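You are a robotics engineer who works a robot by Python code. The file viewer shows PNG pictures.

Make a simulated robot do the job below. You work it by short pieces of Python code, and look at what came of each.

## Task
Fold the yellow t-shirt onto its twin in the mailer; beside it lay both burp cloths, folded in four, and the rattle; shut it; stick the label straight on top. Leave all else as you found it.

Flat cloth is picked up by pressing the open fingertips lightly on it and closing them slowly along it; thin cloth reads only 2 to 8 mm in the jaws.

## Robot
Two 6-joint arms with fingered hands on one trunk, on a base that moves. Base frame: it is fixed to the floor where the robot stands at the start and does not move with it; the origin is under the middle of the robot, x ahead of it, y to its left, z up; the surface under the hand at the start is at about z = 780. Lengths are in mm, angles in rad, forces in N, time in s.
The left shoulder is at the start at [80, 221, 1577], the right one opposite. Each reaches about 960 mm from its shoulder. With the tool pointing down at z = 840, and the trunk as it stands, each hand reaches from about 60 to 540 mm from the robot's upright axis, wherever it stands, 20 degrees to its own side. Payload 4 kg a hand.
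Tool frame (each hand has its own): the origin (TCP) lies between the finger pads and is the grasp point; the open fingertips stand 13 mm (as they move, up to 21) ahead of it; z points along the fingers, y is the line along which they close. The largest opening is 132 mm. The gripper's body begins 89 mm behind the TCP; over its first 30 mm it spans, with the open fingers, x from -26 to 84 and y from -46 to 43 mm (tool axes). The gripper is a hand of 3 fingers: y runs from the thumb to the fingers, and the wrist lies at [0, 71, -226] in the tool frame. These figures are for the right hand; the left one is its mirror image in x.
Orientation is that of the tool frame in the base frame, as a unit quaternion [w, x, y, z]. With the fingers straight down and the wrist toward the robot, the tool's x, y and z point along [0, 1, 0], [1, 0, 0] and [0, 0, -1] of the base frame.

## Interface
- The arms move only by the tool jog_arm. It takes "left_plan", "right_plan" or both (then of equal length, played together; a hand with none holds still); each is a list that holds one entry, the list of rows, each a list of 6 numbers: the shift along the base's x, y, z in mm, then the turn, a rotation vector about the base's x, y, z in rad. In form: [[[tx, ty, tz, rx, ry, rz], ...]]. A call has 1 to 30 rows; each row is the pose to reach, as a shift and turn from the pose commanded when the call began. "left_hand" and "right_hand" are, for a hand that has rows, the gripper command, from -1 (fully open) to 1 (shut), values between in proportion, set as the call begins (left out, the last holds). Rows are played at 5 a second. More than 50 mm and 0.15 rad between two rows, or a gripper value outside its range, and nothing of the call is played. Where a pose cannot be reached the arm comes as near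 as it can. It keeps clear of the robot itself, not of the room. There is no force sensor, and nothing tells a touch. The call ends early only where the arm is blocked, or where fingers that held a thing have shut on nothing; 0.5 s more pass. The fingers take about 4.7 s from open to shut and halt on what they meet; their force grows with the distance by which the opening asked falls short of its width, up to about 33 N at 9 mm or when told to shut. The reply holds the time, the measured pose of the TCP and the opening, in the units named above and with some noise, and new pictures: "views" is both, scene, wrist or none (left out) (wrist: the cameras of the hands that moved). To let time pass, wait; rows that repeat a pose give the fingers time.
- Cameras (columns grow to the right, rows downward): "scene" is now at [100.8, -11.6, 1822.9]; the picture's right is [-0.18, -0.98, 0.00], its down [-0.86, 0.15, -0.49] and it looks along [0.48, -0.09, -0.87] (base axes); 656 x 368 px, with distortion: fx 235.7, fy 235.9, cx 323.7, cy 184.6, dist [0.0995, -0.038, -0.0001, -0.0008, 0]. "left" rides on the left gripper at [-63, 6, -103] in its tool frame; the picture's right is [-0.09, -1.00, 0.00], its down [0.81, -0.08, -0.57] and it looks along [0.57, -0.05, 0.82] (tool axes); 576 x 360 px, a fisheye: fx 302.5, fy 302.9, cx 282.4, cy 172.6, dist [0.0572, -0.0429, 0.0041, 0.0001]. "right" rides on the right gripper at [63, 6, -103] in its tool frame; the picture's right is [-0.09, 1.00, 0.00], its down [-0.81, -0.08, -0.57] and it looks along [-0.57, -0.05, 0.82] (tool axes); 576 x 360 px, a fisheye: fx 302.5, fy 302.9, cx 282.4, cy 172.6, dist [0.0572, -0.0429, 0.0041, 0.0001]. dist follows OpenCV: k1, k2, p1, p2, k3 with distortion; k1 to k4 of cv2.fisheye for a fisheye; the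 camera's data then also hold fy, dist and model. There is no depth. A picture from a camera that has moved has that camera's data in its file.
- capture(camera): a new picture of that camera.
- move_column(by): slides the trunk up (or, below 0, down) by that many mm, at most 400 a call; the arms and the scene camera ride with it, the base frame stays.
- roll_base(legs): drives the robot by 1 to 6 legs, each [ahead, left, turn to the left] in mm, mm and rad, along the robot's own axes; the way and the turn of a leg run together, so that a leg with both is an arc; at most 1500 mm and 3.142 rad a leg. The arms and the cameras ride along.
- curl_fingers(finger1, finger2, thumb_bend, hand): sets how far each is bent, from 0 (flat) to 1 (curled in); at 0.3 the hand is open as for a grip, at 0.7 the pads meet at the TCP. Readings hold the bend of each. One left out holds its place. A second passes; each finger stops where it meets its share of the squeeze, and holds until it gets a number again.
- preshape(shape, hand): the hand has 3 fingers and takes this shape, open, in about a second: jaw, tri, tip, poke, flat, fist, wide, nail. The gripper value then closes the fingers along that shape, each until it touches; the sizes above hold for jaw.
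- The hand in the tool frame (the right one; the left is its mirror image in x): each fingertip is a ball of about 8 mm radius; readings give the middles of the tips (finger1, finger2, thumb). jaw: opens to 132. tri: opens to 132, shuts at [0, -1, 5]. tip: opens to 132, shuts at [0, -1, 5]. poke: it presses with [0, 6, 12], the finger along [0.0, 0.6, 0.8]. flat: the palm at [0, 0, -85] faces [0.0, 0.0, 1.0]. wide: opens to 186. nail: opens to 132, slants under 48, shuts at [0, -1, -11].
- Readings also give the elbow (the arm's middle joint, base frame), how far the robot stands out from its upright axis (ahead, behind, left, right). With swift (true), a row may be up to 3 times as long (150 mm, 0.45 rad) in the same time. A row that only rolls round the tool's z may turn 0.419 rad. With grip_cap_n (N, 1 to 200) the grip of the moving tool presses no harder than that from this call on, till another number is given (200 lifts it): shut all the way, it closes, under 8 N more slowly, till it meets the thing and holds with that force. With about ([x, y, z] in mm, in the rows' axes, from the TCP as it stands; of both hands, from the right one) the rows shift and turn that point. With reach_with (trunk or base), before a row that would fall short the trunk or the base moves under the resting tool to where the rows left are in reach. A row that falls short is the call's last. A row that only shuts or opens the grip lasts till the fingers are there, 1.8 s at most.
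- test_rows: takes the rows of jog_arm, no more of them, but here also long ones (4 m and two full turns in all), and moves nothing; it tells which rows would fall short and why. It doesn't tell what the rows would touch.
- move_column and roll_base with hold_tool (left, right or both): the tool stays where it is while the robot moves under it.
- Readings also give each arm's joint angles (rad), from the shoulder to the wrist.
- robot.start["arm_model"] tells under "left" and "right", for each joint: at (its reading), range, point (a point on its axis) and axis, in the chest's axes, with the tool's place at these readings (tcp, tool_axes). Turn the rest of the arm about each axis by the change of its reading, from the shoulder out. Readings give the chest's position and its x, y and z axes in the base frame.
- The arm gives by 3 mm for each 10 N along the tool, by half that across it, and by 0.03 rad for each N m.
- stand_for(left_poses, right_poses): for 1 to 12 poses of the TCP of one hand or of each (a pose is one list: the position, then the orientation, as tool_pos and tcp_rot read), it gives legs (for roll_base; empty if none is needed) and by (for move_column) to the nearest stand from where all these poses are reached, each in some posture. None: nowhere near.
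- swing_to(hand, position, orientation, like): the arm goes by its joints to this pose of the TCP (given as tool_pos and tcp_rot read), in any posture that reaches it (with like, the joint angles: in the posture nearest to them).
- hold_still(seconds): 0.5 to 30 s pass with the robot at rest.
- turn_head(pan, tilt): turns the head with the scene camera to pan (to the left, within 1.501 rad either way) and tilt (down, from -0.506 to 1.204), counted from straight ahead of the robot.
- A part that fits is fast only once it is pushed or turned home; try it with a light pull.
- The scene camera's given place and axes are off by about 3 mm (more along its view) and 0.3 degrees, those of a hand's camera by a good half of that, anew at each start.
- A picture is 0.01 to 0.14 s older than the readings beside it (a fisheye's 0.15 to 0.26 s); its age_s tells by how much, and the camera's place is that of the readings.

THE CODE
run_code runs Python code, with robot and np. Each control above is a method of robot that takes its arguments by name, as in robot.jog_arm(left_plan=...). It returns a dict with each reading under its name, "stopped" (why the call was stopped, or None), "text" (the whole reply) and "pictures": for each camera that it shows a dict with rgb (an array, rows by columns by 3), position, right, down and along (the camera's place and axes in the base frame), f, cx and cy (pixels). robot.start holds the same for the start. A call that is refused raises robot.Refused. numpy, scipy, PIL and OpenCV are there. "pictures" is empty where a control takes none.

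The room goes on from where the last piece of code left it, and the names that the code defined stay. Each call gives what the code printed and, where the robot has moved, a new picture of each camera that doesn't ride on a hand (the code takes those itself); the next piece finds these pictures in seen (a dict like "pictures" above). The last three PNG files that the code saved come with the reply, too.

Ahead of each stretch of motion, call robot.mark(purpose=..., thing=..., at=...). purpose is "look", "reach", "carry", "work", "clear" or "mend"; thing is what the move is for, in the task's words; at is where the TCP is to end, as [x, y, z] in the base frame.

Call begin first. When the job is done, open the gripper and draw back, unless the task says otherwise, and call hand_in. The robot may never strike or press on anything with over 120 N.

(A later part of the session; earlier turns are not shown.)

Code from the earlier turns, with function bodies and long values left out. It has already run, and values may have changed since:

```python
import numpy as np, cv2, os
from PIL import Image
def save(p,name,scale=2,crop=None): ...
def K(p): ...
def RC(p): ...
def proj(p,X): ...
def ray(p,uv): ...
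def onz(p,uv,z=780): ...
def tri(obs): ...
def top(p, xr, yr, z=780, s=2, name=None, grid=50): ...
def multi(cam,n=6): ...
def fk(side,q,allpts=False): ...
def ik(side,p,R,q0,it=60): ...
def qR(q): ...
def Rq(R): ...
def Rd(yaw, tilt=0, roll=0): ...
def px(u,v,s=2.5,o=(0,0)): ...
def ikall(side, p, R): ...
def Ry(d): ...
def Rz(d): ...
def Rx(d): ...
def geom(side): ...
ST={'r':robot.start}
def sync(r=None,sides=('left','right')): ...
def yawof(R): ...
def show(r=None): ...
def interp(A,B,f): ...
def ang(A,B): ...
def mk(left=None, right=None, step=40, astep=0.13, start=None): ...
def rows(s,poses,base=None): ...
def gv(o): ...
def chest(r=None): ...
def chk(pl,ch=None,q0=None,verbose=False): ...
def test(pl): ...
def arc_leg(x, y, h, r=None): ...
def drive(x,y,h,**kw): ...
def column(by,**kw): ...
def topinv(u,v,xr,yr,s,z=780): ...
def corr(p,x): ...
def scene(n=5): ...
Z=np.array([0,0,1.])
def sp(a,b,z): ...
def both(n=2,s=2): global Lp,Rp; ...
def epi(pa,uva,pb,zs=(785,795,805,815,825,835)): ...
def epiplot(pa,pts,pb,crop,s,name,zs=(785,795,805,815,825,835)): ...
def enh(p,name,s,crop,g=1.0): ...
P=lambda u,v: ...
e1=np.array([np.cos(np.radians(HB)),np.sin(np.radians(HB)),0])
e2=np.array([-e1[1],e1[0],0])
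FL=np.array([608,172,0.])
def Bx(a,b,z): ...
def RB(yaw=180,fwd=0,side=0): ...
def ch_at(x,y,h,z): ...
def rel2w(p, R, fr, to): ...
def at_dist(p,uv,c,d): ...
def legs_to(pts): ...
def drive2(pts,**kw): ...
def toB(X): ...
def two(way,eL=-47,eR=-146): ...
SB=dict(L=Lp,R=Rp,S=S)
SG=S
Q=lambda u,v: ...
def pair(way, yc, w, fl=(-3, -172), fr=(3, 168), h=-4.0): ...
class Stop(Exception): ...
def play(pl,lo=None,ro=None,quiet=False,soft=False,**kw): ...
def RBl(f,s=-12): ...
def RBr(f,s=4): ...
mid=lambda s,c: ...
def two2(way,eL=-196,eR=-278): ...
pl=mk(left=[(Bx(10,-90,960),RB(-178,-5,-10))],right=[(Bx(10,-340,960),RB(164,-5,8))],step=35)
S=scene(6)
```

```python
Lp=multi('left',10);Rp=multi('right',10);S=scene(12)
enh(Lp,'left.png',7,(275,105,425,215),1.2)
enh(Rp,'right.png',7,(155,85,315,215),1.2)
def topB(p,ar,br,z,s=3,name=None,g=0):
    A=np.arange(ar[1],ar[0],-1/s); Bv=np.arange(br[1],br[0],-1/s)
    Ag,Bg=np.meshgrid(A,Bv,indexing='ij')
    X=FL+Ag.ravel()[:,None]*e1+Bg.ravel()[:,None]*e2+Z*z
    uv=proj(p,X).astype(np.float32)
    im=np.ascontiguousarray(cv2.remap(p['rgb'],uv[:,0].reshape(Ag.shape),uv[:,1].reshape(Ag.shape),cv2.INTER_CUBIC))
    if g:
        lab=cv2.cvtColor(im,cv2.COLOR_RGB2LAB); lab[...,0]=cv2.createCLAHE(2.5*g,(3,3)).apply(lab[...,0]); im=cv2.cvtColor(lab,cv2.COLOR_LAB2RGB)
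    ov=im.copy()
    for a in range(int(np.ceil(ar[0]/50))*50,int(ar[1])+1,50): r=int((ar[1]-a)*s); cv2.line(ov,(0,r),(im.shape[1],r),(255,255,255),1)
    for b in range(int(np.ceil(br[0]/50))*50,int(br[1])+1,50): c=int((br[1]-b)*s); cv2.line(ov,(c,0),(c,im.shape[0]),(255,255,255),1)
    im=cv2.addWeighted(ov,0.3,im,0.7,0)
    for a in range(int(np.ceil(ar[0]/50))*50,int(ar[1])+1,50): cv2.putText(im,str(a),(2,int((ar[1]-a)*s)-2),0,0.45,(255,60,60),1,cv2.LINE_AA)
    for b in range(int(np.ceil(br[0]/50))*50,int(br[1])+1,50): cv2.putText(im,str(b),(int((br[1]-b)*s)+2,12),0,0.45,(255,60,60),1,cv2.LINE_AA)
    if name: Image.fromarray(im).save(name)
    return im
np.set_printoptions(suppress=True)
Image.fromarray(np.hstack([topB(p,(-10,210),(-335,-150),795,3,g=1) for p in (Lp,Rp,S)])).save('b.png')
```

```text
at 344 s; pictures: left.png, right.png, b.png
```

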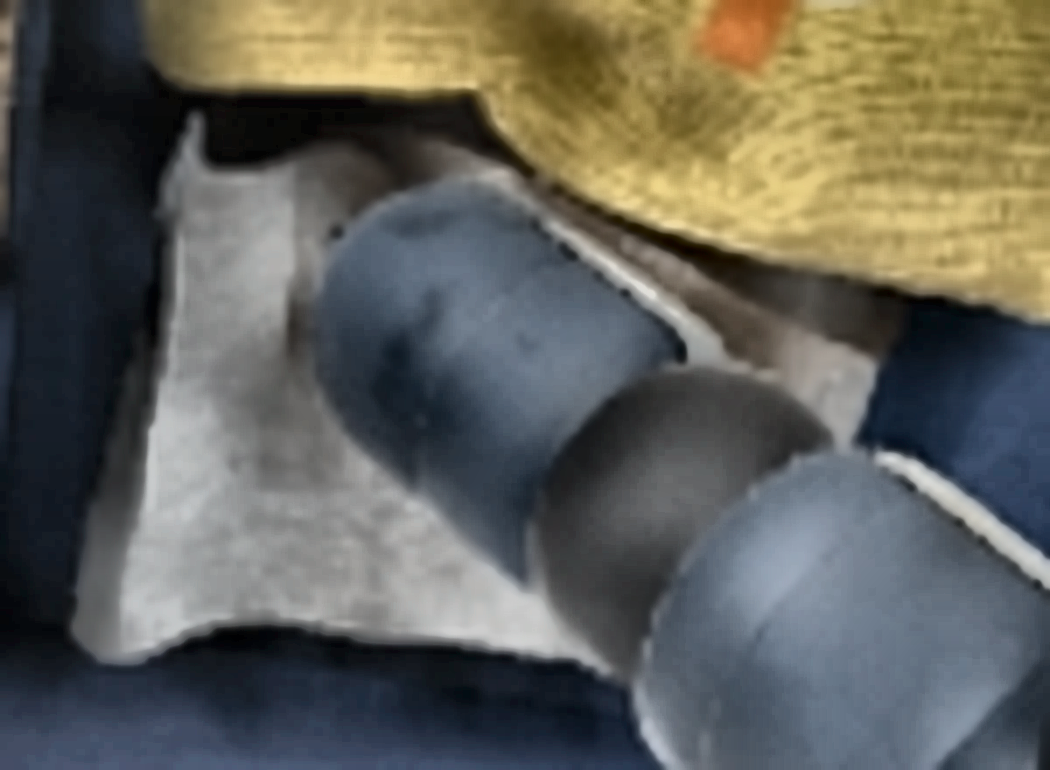

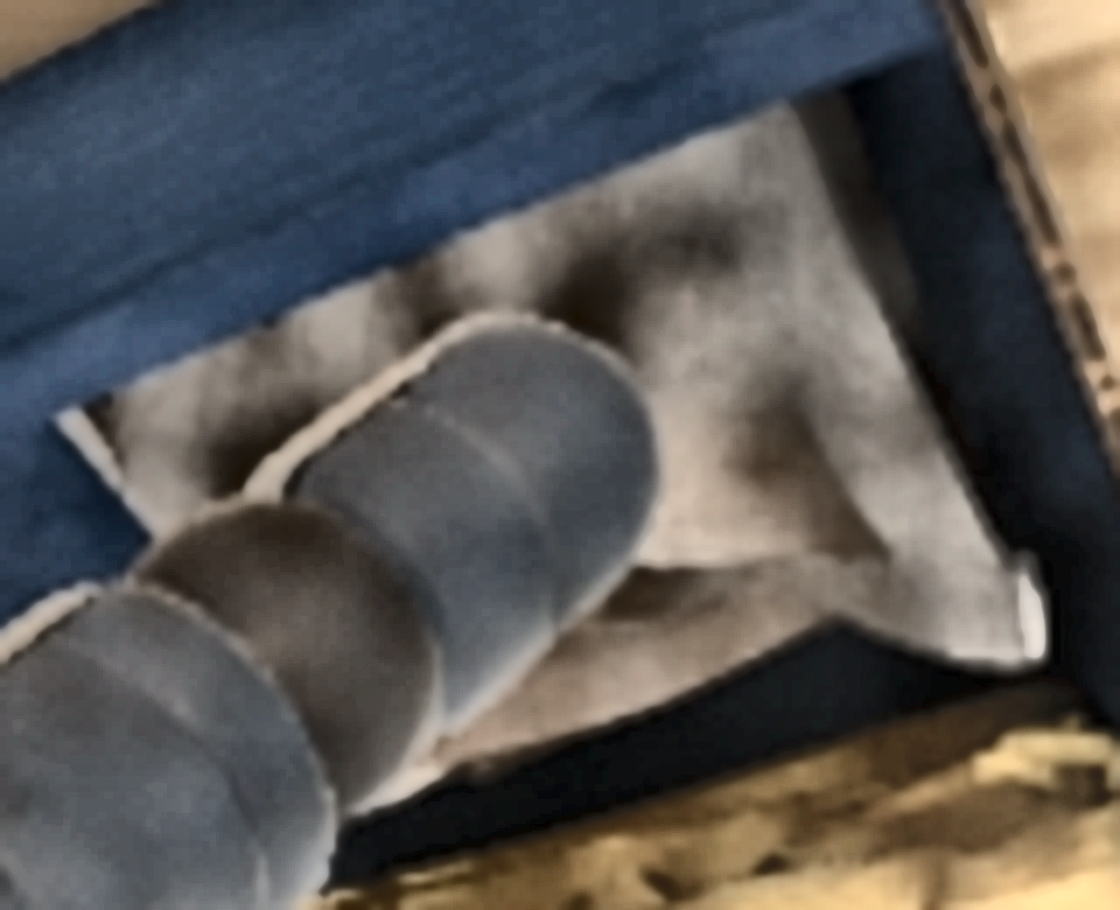

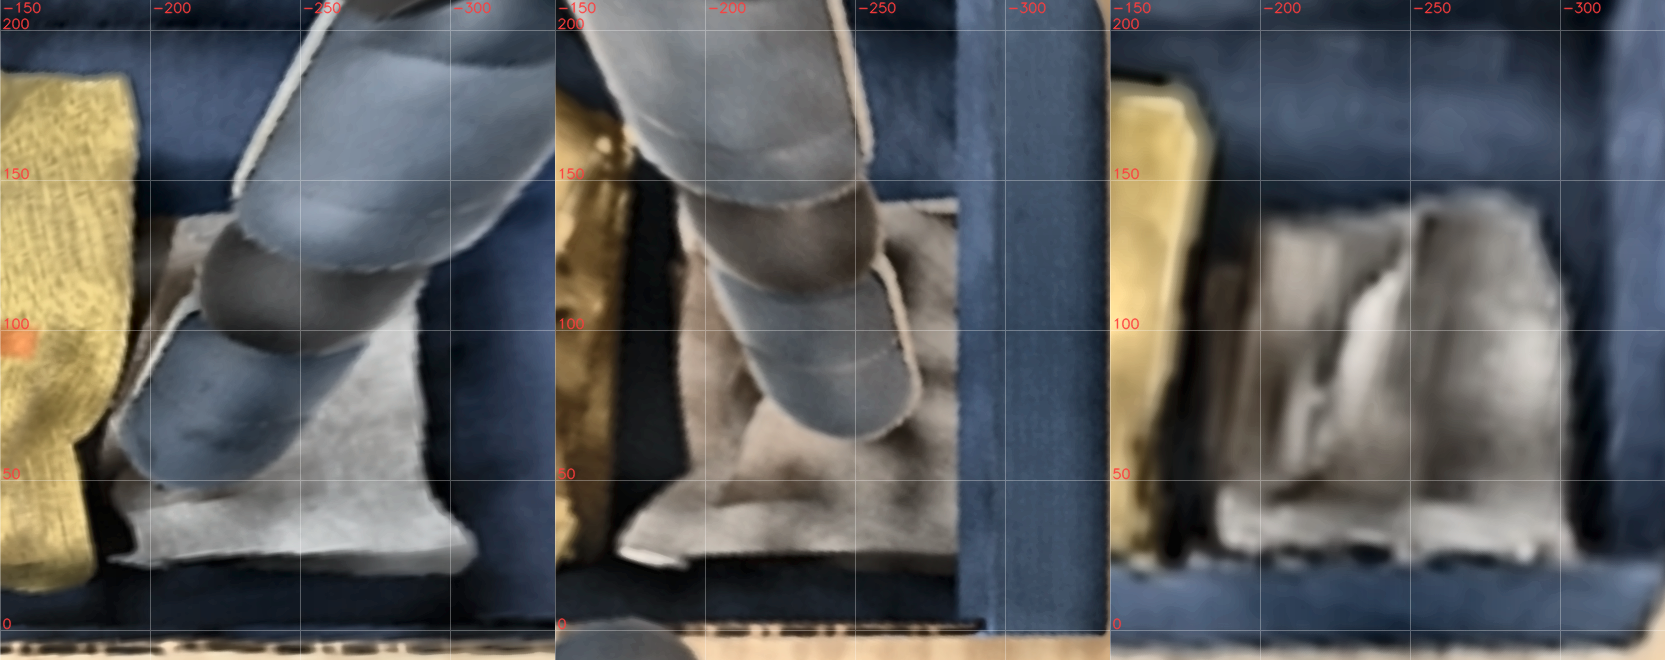

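```python
Q=lambda u,v:px(u,v,7,(250,140))
for n,obs in [('eye',[(Lp,P(795,180)),(Rp,P(560,512)),(S,Q(320,491))]),
              ('beak',[(Lp,P(765,212)),(Rp,P(556,489)),(S,Q(355,497))]),
              ('Lcol',[(Lp,P(1024,100)),(Rp,P(460,555))]),
              ('Rcol',[(Lp,P(944,230)),(Rp,P(412,495))]),
              ('duck bottom',[(Lp,P(668,85)),(Rp,P(645,482))]),
              ('grey FL',[(Lp,P(606,243)),(Rp,P(606,358))]),
              ]:
    X,res=tri(obs); print(n,toB(X),res)
def sweep(pa,pb,ar,br,zs,win=7,s=1):
    from scipy.ndimage import uniform_filter, gaussian_filter
    best=None
    for z in zs:
        A=np.arange(ar[1],ar[0],-1/s); Bv=np.arange(br[1],br[0],-1/s); Ag,Bg=np.meshgrid(A,Bv,indexing='ij')
        X=FL+Ag.ravel()[:,None]*e1+Bg.ravel()[:,None]*e2+Z*z
        ims=[]
        for p in (pa,pb):
            uv=proj(p,X).astype(np.float32); g=p['rgb'].astype(np.float32).mean(2)
            ims.append(cv2.remap(g,uv[:,0].reshape(Ag.shape),uv[:,1].reshape(Ag.shape),cv2.INTER_LINEAR))
        a,b=ims; ma,mb=uniform_filter(a,win),uniform_filter(b,win)
        n=(uniform_filter(a*b,win)-ma*mb)/np.sqrt((uniform_filter(a*a,win)-ma*ma+1)*(uniform_filter(b*b,win)-mb*mb+1))
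        if best is None: best=n; bz=np.full(n.shape,z,float)
        else: m=n>best; best=np.where(m,n,best); bz[m]=z
    return bz,best
bz,bs=sweep(Lp,SB['L'],(0,200),(-180,-10),range(795,865,2),win=17)
for i in range(10,200,20): print(200-i,[ (int(bz[i,j]) if bs[i,j]>0.75 else 0) for j in range(10,170,18)])
```

```text
eye [[  86.4 -108.8  844.9]] [0.9 0.6 0.7]
beak [[  81.1 -127.5  840.7]] [0.7 0.4 0.8]
Lcol [[183.7 -54.8 819.9]] [0.2 0.2]
Rcol [[ 180.4 -129.5  812.7]] [0.3 0.3]
duck bottom [[ 33.3 -87.6 828.9]] [0.9 0.9]
grey FL [[  24.5 -180.2  804.4]] [0.9 0.9]
190 [0, 829, 829, 831, 829, 831, 805, 0, 0]
170 [861, 855, 857, 855, 805, 803, 0, 0, 0]
150 [0, 0, 0, 817, 809, 805, 0, 0, 0]
130 [0, 0, 807, 819, 0, 0, 0, 0, 0]
110 [863, 849, 827, 809, 0, 0, 0, 0, 831]
90 [0, 835, 837, 0, 0, 0, 0, 0, 833]
70 [0, 859, 829, 0, 0, 0, 0, 0, 0]
50 [0, 0, 811, 0, 0, 0, 843, 831, 0]
30 [0, 0, 831, 835, 837, 795, 829, 817, 839]
10 [0, 0, 0, 863, 847, 0, 847, 833, 0]
at 344 s; pictures: none, as the robot has not moved
```

```python
RLp=RB(-180,0,-4); RRp=RB(170,0,4)
robot.mark(purpose="work",thing="yellow t-shirt and grey burp cloth",at=[float(v) for v in Bx(92,-232,803)])
pl=mk(left=[(Bx(85,-95,895),RLp),(Bx(88,-100,850),RLp),(Bx(88,-100,822),RLp)],right=[(Bx(85,-250,895),RRp),(Bx(92,-242,830),RRp),(Bx(92,-230,802),RRp)],step=[40,25,8])
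chk(pl); test(pl)
play(pl,lo=60,ro=40)
both()
robot.mark(purpose="clear",thing="grey burp cloth",at=[float(v) for v in Bx(40,-262,950)])
pl=mk(left=[(Bx(88,-100,880),RLp),(Bx(40,-10,950),RB(-178,0,-8))],right=[(Bx(92,-232,880),RRp),(Bx(30,-300,950),RB(168,0,8))],step=[25,40])
play(pl,soft=True)
if ST['r']['stopped']:
    pl=mk(left=[(Bx(88,-100,880),RLp),(Bx(40,-10,950),RB(-178,0,-8))],right=[(Bx(92,-232,880),RRp),(Bx(30,-300,950),RB(168,0,8))],step=[25,40]); play(pl,soft=True)
both(4)
S=scene(8); enh(S,'a.png',7,(250,140,380,250),0.5)
```

```text
left n 11 bad rows [] qmin [-0.48 -0.13  1.56 -0.31 -1.29 -2.62] qmax [-0.47 -0.01  2.04 -0.18 -0.91 -2.53]
right n 11 bad rows [] qmin [-0.35 -0.22  1.54 -0.36 -1.31 -2.76] qmax [-0.09 -0.05  2.13 -0.12 -0.88 -2.45]
every row is in reach
left fingertips at the last pose, as now bent (base frame): [[667.0, 77.0, 815.0], [665.0, 53.0, 817.0], [711.0, 62.0, 818.0]]
right fingertips at the last pose, as now bent (base frame): [[658.0, -71.0, 796.0], [664.0, -48.0, 798.0], [704.0, -71.0, 797.0]]
t 347.5 stopped None base [207.2, 65.6, -0.074] chest z 1468.8
  left [688.3, 63.7, 823.9] err [ 0.2 -1.8  1.9] yaw 176 z [-0.   -0.07 -1.  ] open 60.7 bend [0.52, 0.52, 0.52] tips [[-12.0, 39.1, 4.7], [11.5, 37.3, 4.7], [0.8, -38.7, 4.8]] q [-0.48 -0.02  1.58 -0.32 -0.92 -2.52]
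  right [681.9, -65.5, 801.0] err [-0.2 -1.1 -1. ] yaw 165 z [ 0.    0.07 -1.  ] open 40.0 bend [0.58, 0.58, 0.58] tips [[11.6, 27.9, 4.6], [-12.4, 27.9, 4.7], [-0.7, -28.9, 4.1]] q [-0.35 -0.06  1.55 -0.36 -0.88 -2.44]
t 350.2 stopped None base [207.2, 65.6, -0.074] chest z 1468.8
  left [647.1, 157.1, 950.4] err [-0.  -1.9  0.4] yaw 177 z [-0.01 -0.14 -0.99] open 60.5 bend [0.51, 0.52, 0.52] tips [[-12.1, 39.4, 5.4], [12.3, 38.5, 6.4], [0.8, -38.7, 4.8]] q [-0.24 -0.22  2.14 -0.08 -1.21 -2.82]
  right [614.4, -130.3, 949.5] err [-0.5 -0.9 -0.5] yaw 164 z [ 0.01  0.14 -0.99] open 40.0 bend [0.58, 0.58, 0.58] tips [[11.6, 27.9, 4.6], [-12.4, 27.9, 4.7], [-0.7, -28.9, 4.1]] q [-0.14 -0.27  2.18 -0.12 -1.23 -2.74]
at 350 s; pictures: scene, left.png, right.png, a.png
```

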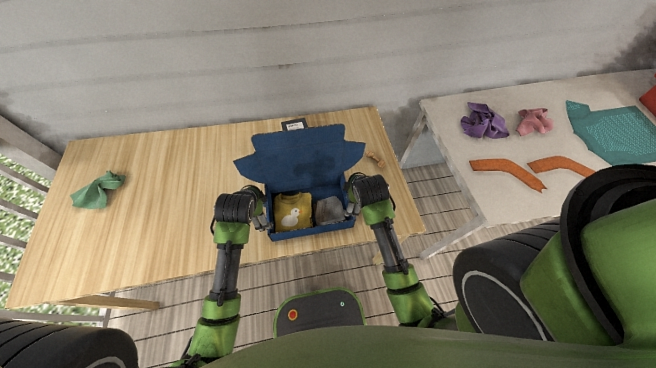

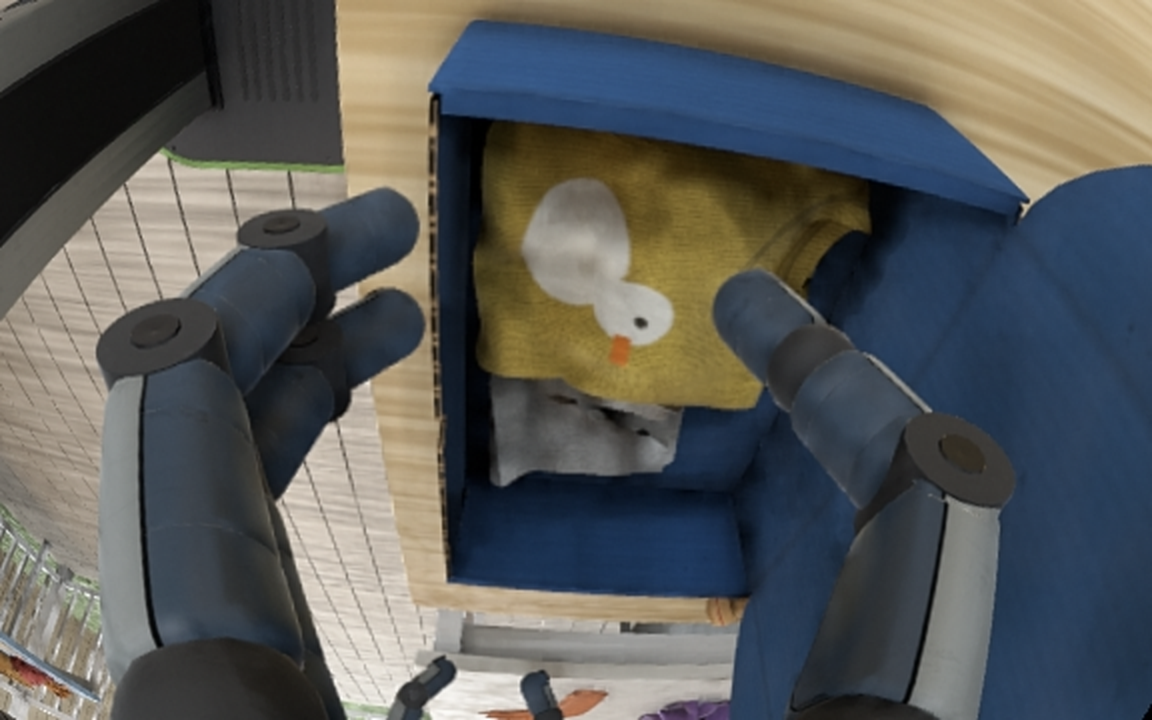

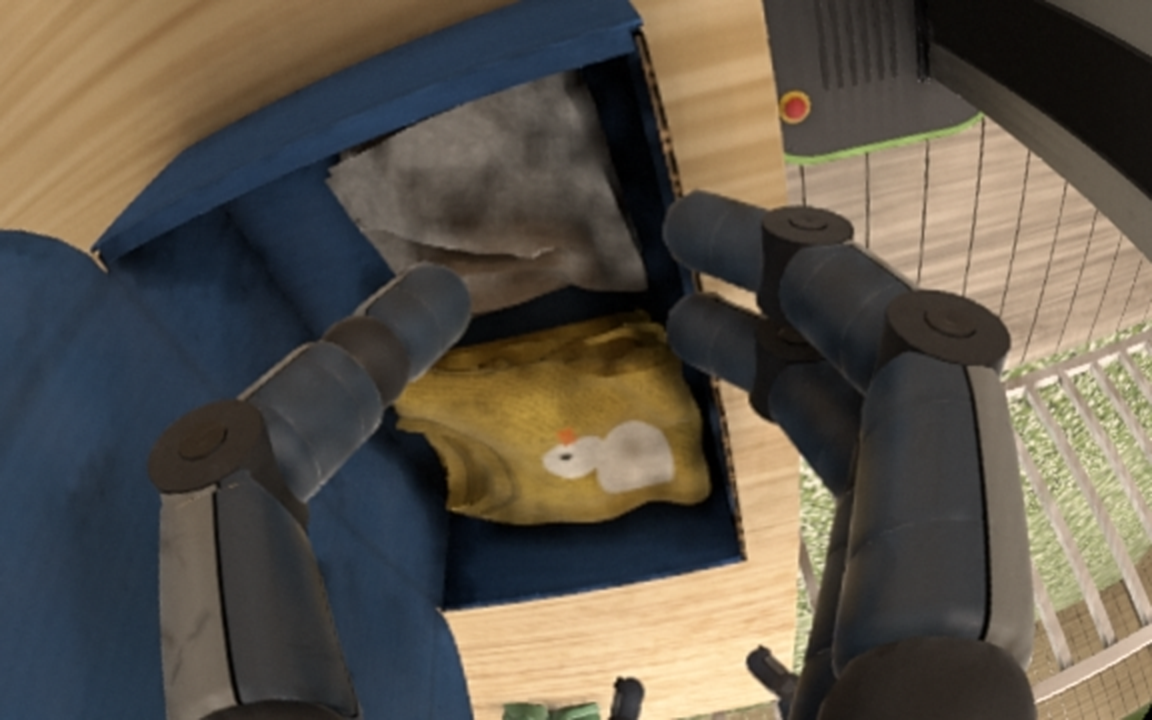

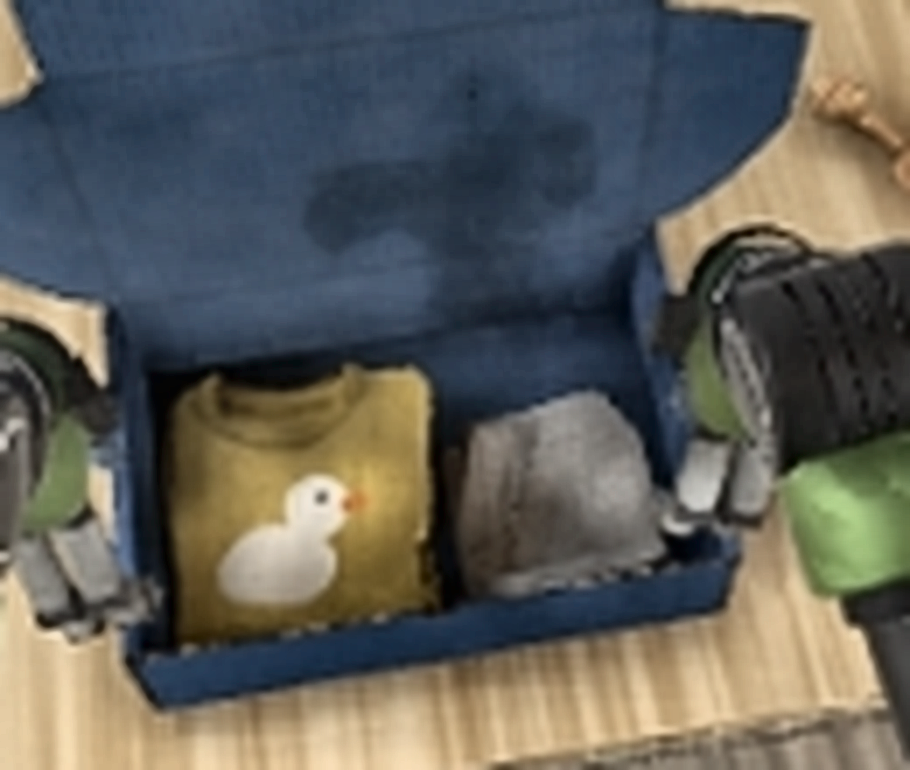

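```python
print(ST['r']['stands out'])
print('rail',onz(SG,[(103,330),(135,220),(160,135)],100))
robot.mark(purpose="reach",thing="green burp cloth",at=[915,808,860])
drive2([(235,490,-0.085),(375,700,-0.11)])
S=scene(6); top(S,(850,1150),(680,1000),790,2.5,'b.png'); enh(S,'a.png',10,(190,120,290,220),0.6)
```

```text
[510.0, 290.0, 310.0, 300.0]
rail [[ 537.6 1802.7  100. ]
 [1177.3 1734.9  100. ]
 [1930.1 1643.2  100. ]]
[[ -5.99 425.27  -0.01]
 [118.9  222.64  -0.02]]
t 354.9 stopped None base [376.3, 704.2, -0.117] chest z 1468.8
  left [820.3, 774.1, 949.5] err [0. 0. 0.] yaw 175 z [-0.02 -0.14 -0.99] open 60.5 bend [0.51, 0.52, 0.52] tips [[-12.1, 39.4, 5.4], [12.3, 38.5, 6.4], [0.8, -38.7, 4.8]] q [-0.24 -0.22  2.13 -0.07 -1.21 -2.82]
  right [774.9, 488.1, 949.3] err [0. 0. 0.] yaw 161 z [ 0.02  0.14 -0.99] open 40.0 bend [0.58, 0.58, 0.58] tips [[11.6, 27.9, 4.6], [-12.4, 27.9, 4.7], [-0.7, -28.9, 4.1]] q [-0.14 -0.27  2.18 -0.12 -1.24 -2.74]
at 355 s; pictures: scene, b.png, a.png
```

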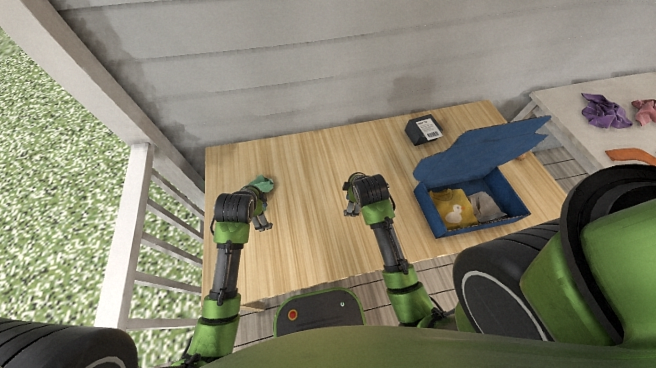

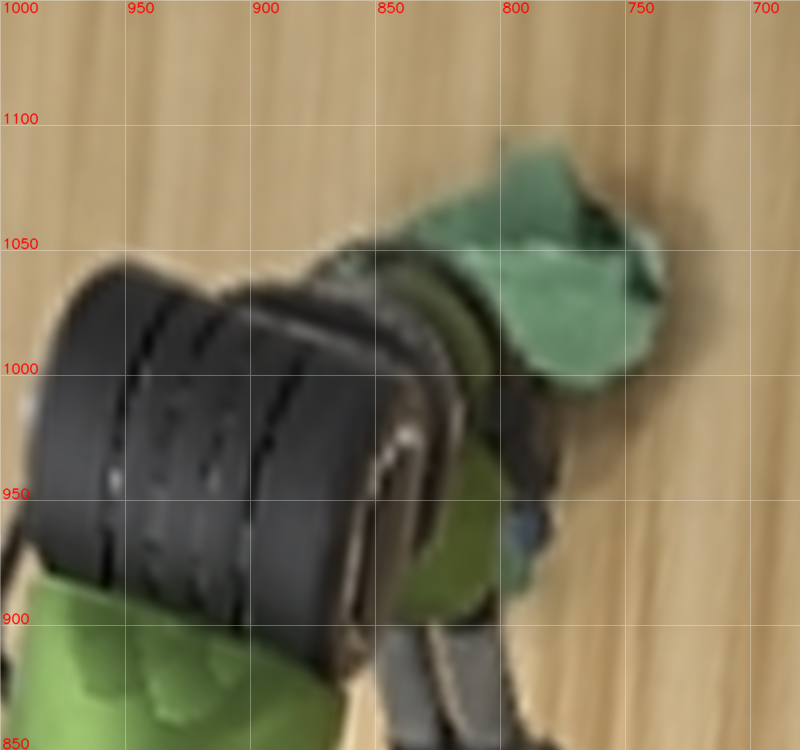

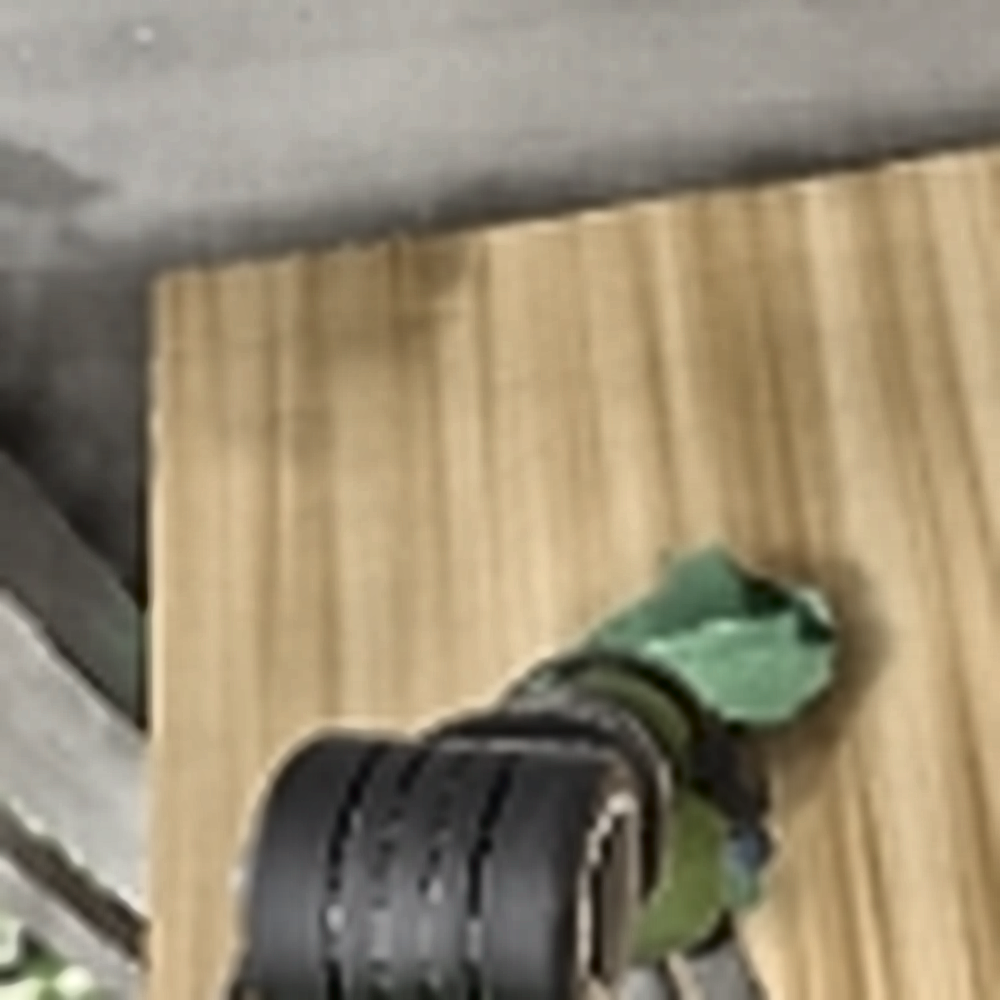

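```python
RLc=Rx(-6)@Rd(-170); RRc=Rx(6)@Rd(168)
pl=mk(left=[((985,935,885),RLc)],right=[((905,770,885),RRc)],step=45)
chk(pl); test(pl)
play(pl,lo=38,ro=38)
both(4)
S=scene(6)
a=top(Lp,(870,1120),(700,970),785,2); b=top(Rp,(870,1120),(700,970),785,2); c=top(SG,(870,1120),(700,970),785,2)
Image.fromarray(np.hstack([a,b,c])).save('b.png')
```

```text
left n 8 bad rows [7] qmin [-0.17 -0.18  1.55 -0.05 -1.19 -3.  ] qmax [ 0.19  0.15  2.07  0.02 -1.01 -2.86]
right n 8 bad rows [] qmin [-0.73 -0.21  1.31 -0.46 -1.24 -2.64] qmax [-0.25  0.32  2.1  -0.19 -1.12 -2.19]
every row is in reach
left fingertips at the last pose, as now bent (base frame): [[943.0, 938.0, 879.0], [949.0, 915.0, 881.0], [1022.0, 940.0, 881.0]]
right fingertips at the last pose, as now bent (base frame): [[874.0, 763.0, 880.0], [879.0, 787.0, 882.0], [932.0, 763.0, 881.0]]
t 357.8 stopped None base [376.2, 704.1, -0.117] chest z 1468.8
  left [984.1, 934.6, 884.7] err [-0.9 -0.4 -0.3] yaw -170 z [ 0.01 -0.11 -0.99] open 37.0 bend [0.59, 0.59, 0.59] tips [[-12.1, 27.1, 4.8], [11.3, 25.6, 5.6], [0.4, -28.6, 3.7]] q [ 0.19  0.14  1.57  0.02 -1.02 -3.01]
  right [904.6, 768.9, 884.7] err [-0.4 -1.1 -0.3] yaw 168 z [-0.    0.11 -0.99] open 37.8 bend [0.59, 0.59, 0.59] tips [[11.8, 27.1, 5.1], [-12.2, 27.0, 4.5], [0.3, -28.4, 4.3]] q [-0.73  0.31  1.34 -0.46 -1.13 -2.19]
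at 358 s; pictures: scene, left.png, right.png, b.png
```

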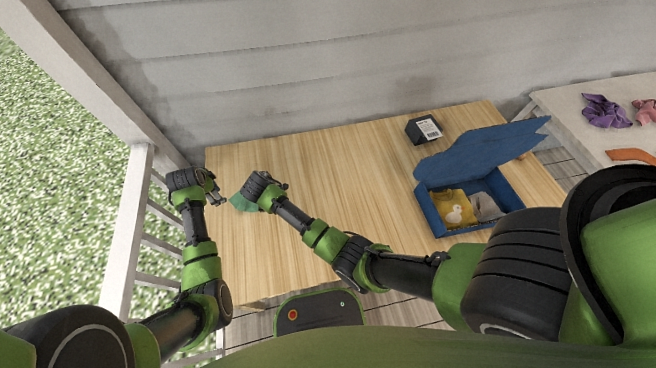

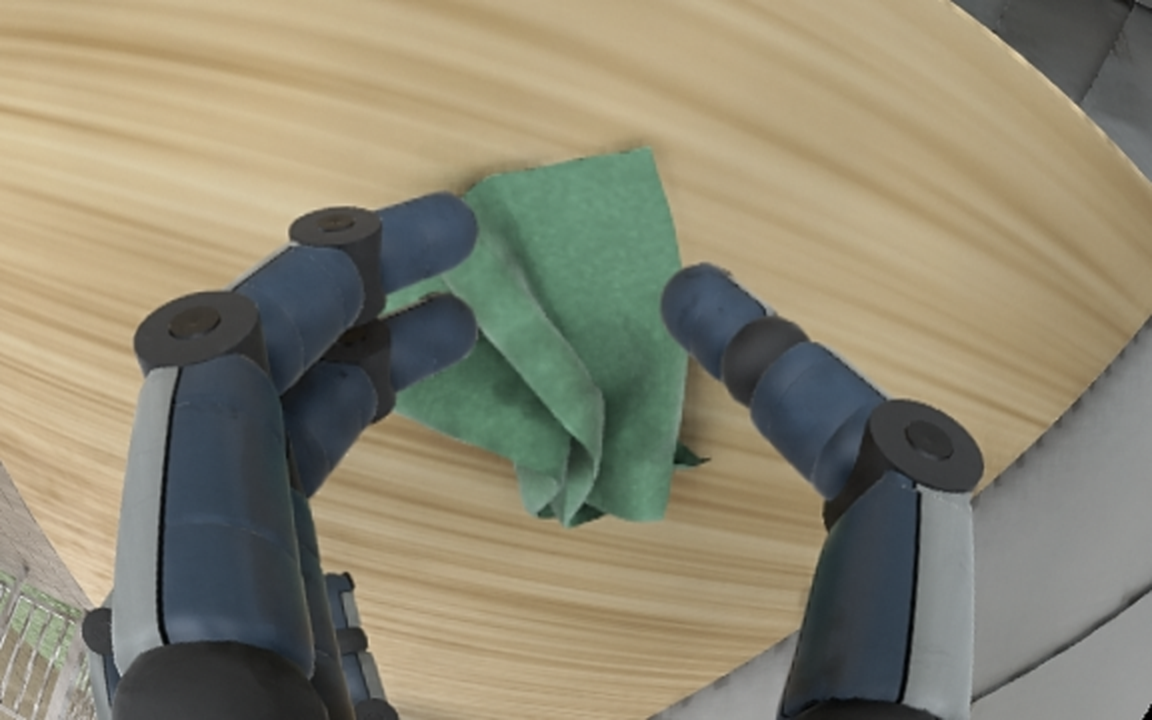

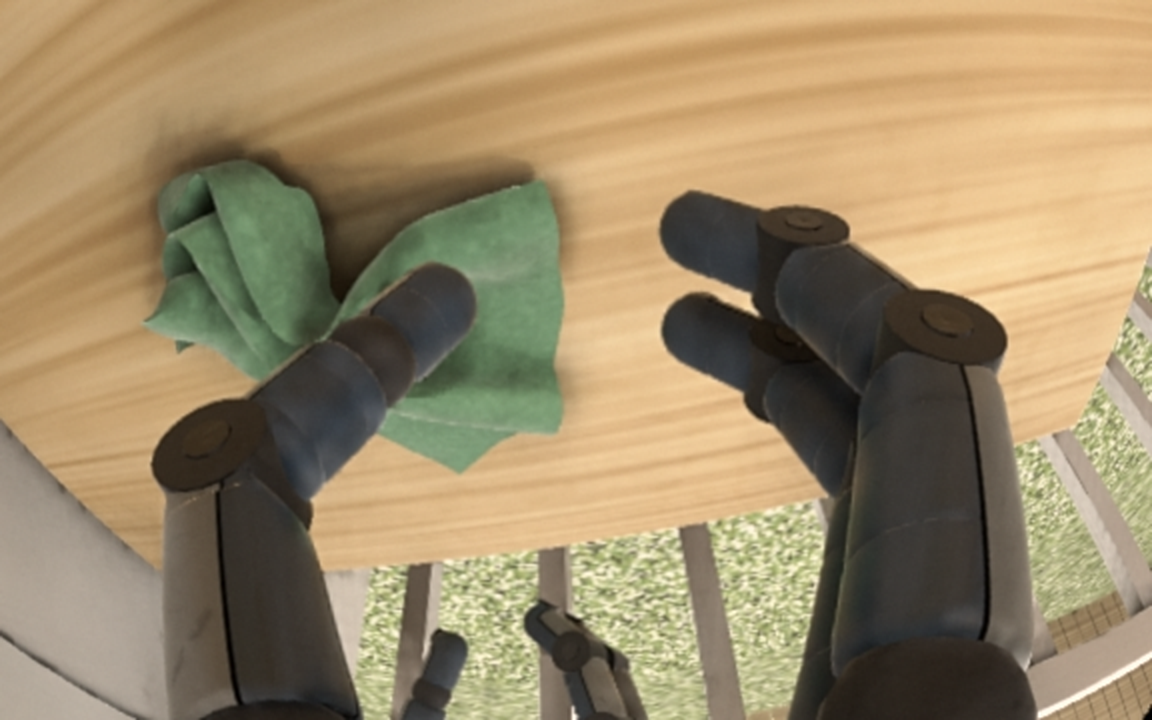

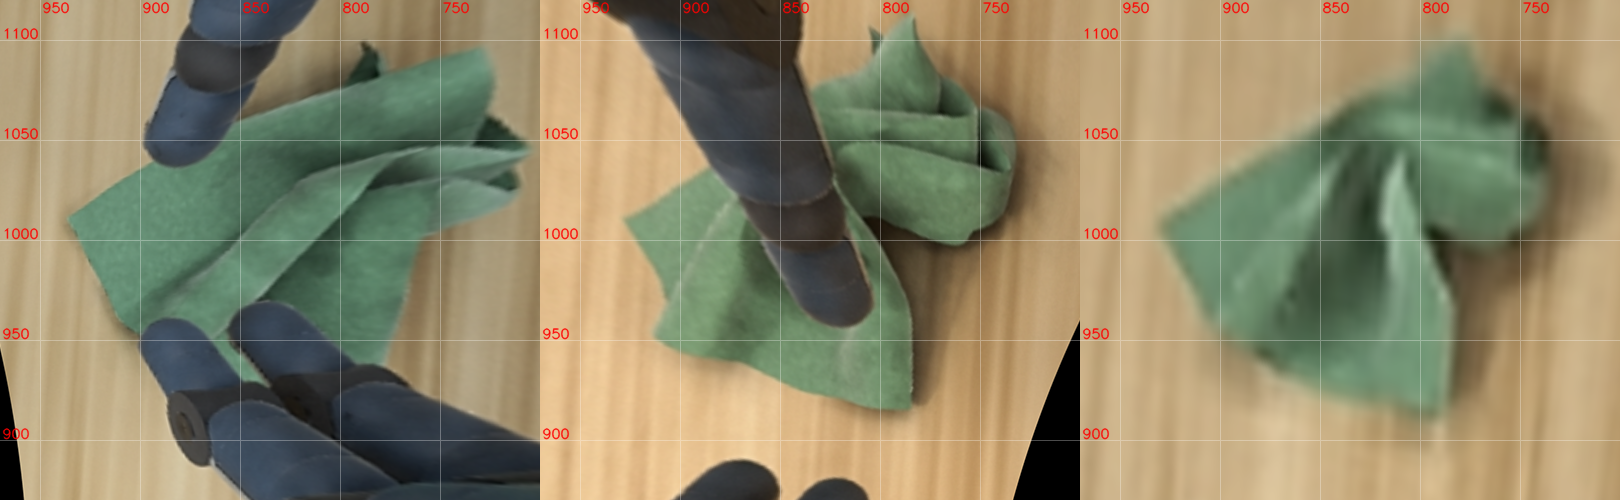

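```python
RLc=Rx(-4)@Ry(1)@Rd(-171); RRc=Rx(4)@Ry(1)@Rd(172)
gL=np.array([996,908,792.5]); gR=np.array([929,808,792.5])
pl=mk(left=[(gL+[0,6,30],RLc),(gL,RLc)],right=[(gR+[-4,-6,30],RRc),(gR,RRc)],step=[35,12])
chk(pl); test(pl)
play(pl)
both()
robot.mark(purpose="work",thing="green burp cloth",at=[1050,660,1060])
play({'left':[(gL,RLc)]*8,'right':[(gR,RRc)]*8},lo=0,ro=0)
pl=mk(left=[(gL+Z*20,RLc),(gL+[0,5,70],RLc)],right=[(gR+Z*20,RRc),(gR+[20,-30,70],RRc)],step=[10,25])
play(pl)
both()
```

```text
left n 6 bad rows [] qmin [ 0.12  0.16  1.19 -0.07 -0.96 -2.99] qmax [ 0.17  0.22  1.47 -0.   -0.74 -2.92]
right n 6 bad rows [] qmin [-0.76  0.37  0.61 -0.62 -1.05 -2.17] qmax [-0.74  0.59  1.19 -0.48 -0.76 -1.97]
every row is in reach
left fingertips at the last pose, as now bent (base frame): [[966.0, 914.0, 788.0], [971.0, 891.0, 789.0], [1023.0, 911.0, 788.0]]
right fingertips at the last pose, as now bent (base frame): [[900.0, 799.0, 788.0], [903.0, 823.0, 789.0], [956.0, 803.0, 788.0]]
t 359.5 stopped None base [376.2, 704.1, -0.117] chest z 1469.1
  left [995.6, 907.7, 795.4] err [-0.4 -0.3  2.9] yaw -171 z [-0.01 -0.07 -1.  ] open 37.2 bend [0.59, 0.59, 0.59] tips [[-12.1, 27.1, 4.8], [11.3, 25.6, 5.6], [0.4, -28.6, 3.7]] q [ 0.12  0.21  1.22 -0.07 -0.74 -2.92]
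  right [930.0, 807.0, 795.2] err [ 1.  -1.   2.7] yaw 172 z [-0.01  0.07 -1.  ] open 38.1 bend [0.59, 0.59, 0.59] tips [[11.8, 27.1, 5.1], [-12.2, 27.0, 4.5], [0.0, -27.1, 4.0]] q [-0.77  0.56  0.66 -0.63 -0.78 -1.97]
t 363.3 stopped None base [376.2, 704.1, -0.117] chest z 1468.9
  left [995.4, 907.3, 794.8] err [-0.6 -0.7  2.3] yaw -171 z [-0.01 -0.07 -1.  ] open 0.0 bend [0.72, 0.71, 0.7] tips [[-11.8, 2.6, 4.8], [11.3, 3.0, 5.4], [0.6, -5.1, 3.4]] q [ 0.12  0.21  1.22 -0.07 -0.75 -2.92]
  right [929.3, 808.0, 795.7] err [0.3 0.  3.2] yaw 172 z [-0.01  0.07 -1.  ] open 0.0 bend [0.71, 0.72, 0.71] tips [[11.6, 3.8, 5.6], [-12.0, 2.0, 4.7], [-0.8, -7.0, 4.1]] q [-0.76  0.57  0.66 -0.61 -0.78 -1.98]
t 365.6 stopped None base [376.2, 704.1, -0.117] chest z 1468.8
  left [994.9, 912.0, 862.7] err [-1.1 -1.   0.2] yaw -171 z [-0.02 -0.07 -1.  ] open 0.0 bend [0.72, 0.71, 0.7] tips [[-11.8, 2.6, 4.8], [11.3, 3.0, 5.4], [0.6, -5.1, 3.4]] q [ 0.13  0.17  1.46 -0.05 -0.96 -2.96]
  right [948.4, 776.5, 862.3] err [-0.6 -1.5 -0.2] yaw 172 z [-0.02  0.07 -1.  ] open 0.0 bend [0.71, 0.72, 0.71] tips [[11.6, 3.8, 5.6], [-12.0, 2.0, 4.7], [-0.8, -7.0, 4.1]] q [-0.7   0.46  1.05 -0.46 -0.99 -2.24]
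at 366 s; pictures: scene, left.png, right.png
```

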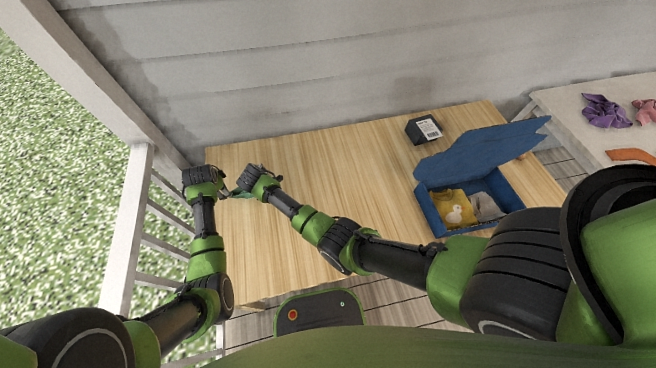

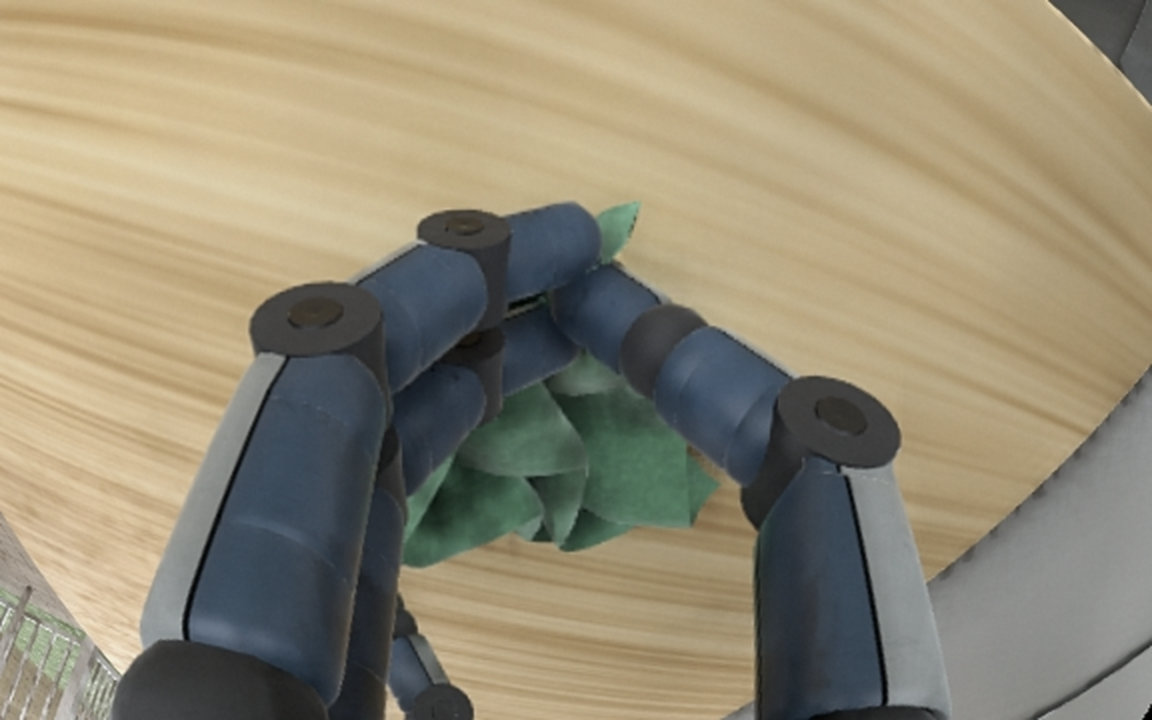

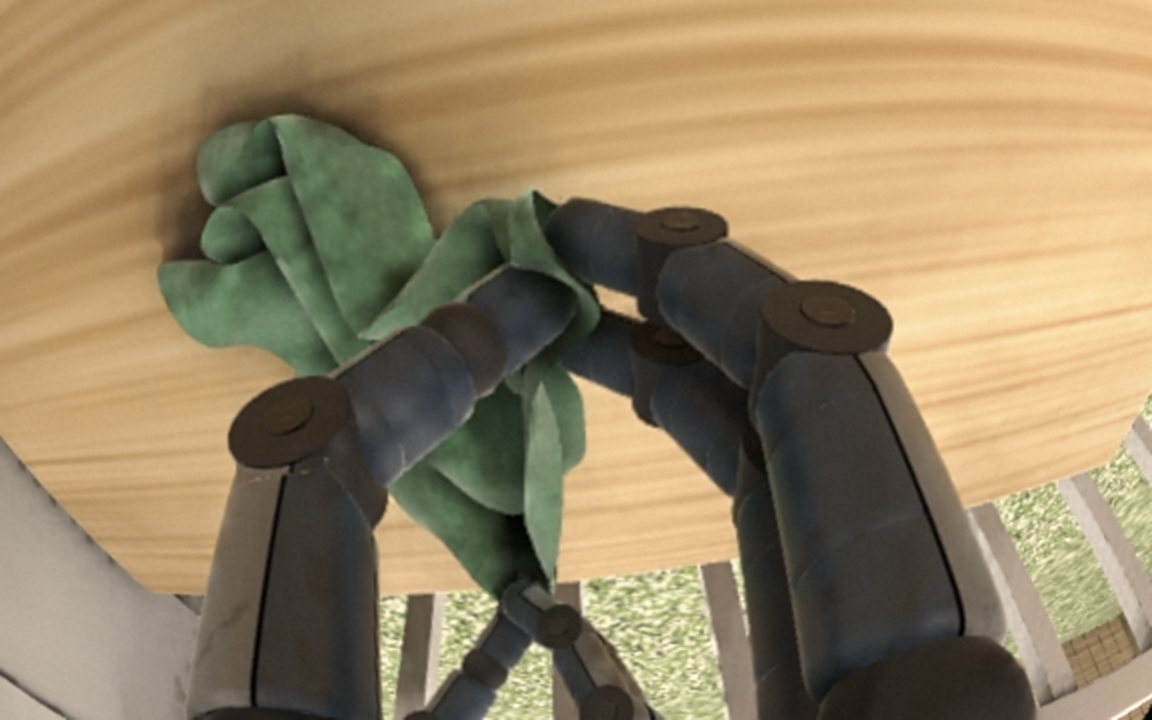

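```python
RLh=Rx(-3)@Ry(-15)@Rd(-170); RRh=Rx(3)@Ry(-15)@Rd(166)
pl=mk(left=[((1005,880,985),Rx(-3)@Ry(-8)@Rd(-168)),((1025,780,1065),Rx(-3)@Ry(-15)@Rd(-168)),((1040,680,1075),RLh)],
      right=[((975,732,985),Rx(3)@Ry(-8)@Rd(172)),((1006,624,1065),Rx(3)@Ry(-15)@Rd(170)),((1026,518,1075),RRh)],step=35)
chk(pl); test(pl)
play(pl)
both()
S=scene(4); enh(S,'a.png',6,(250,90,420,230),0.5)
```

```text
left n 12 bad rows [] qmin [-0.38  0.16  1.55 -0.5  -1.27 -2.92] qmax [ 0.1   0.4   1.87 -0.08 -1.01 -2.49]
right n 12 bad rows [] qmin [-0.68  0.34  1.16 -0.46 -1.21 -2.76] qmax [-0.22  0.44  1.77 -0.22 -1.04 -2.29]
every row is in reach
left fingertips at the last pose, as now bent (base frame): [[1036.0, 690.0, 1069.0], [1040.0, 666.0, 1070.0], [1044.0, 680.0, 1074.0]]
right fingertips at the last pose, as now bent (base frame): [[1020.0, 506.0, 1067.0], [1027.0, 529.0, 1071.0], [1033.0, 515.0, 1073.0]]
t 368.5 stopped None base [376.2, 704.1, -0.117] chest z 1468.8
  left [1038.3, 674.0, 1077.4] err [-1.7 -6.   2.4] yaw -169 z [ 0.26 -0.06 -0.96] open 0.0 bend [0.72, 0.72, 0.72] tips [[-12.4, 3.5, 5.5], [11.3, 3.0, 5.4], [-0.2, -3.9, 3.2]] q [-0.39  0.39  1.72 -0.5  -1.28 -2.49]
  right [1024.9, 516.4, 1075.1] err [-1.1 -1.6  0.1] yaw 165 z [ 0.26  0.05 -0.96] open 0.0 bend [0.71, 0.72, 0.71] tips [[11.6, 3.8, 5.6], [-12.0, 2.0, 4.7], [-0.8, -7.0, 4.1]] q [-0.22  0.34  1.79 -0.22 -1.21 -2.77]
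at 370 s; pictures: scene, left.png, right.png, a.png
```

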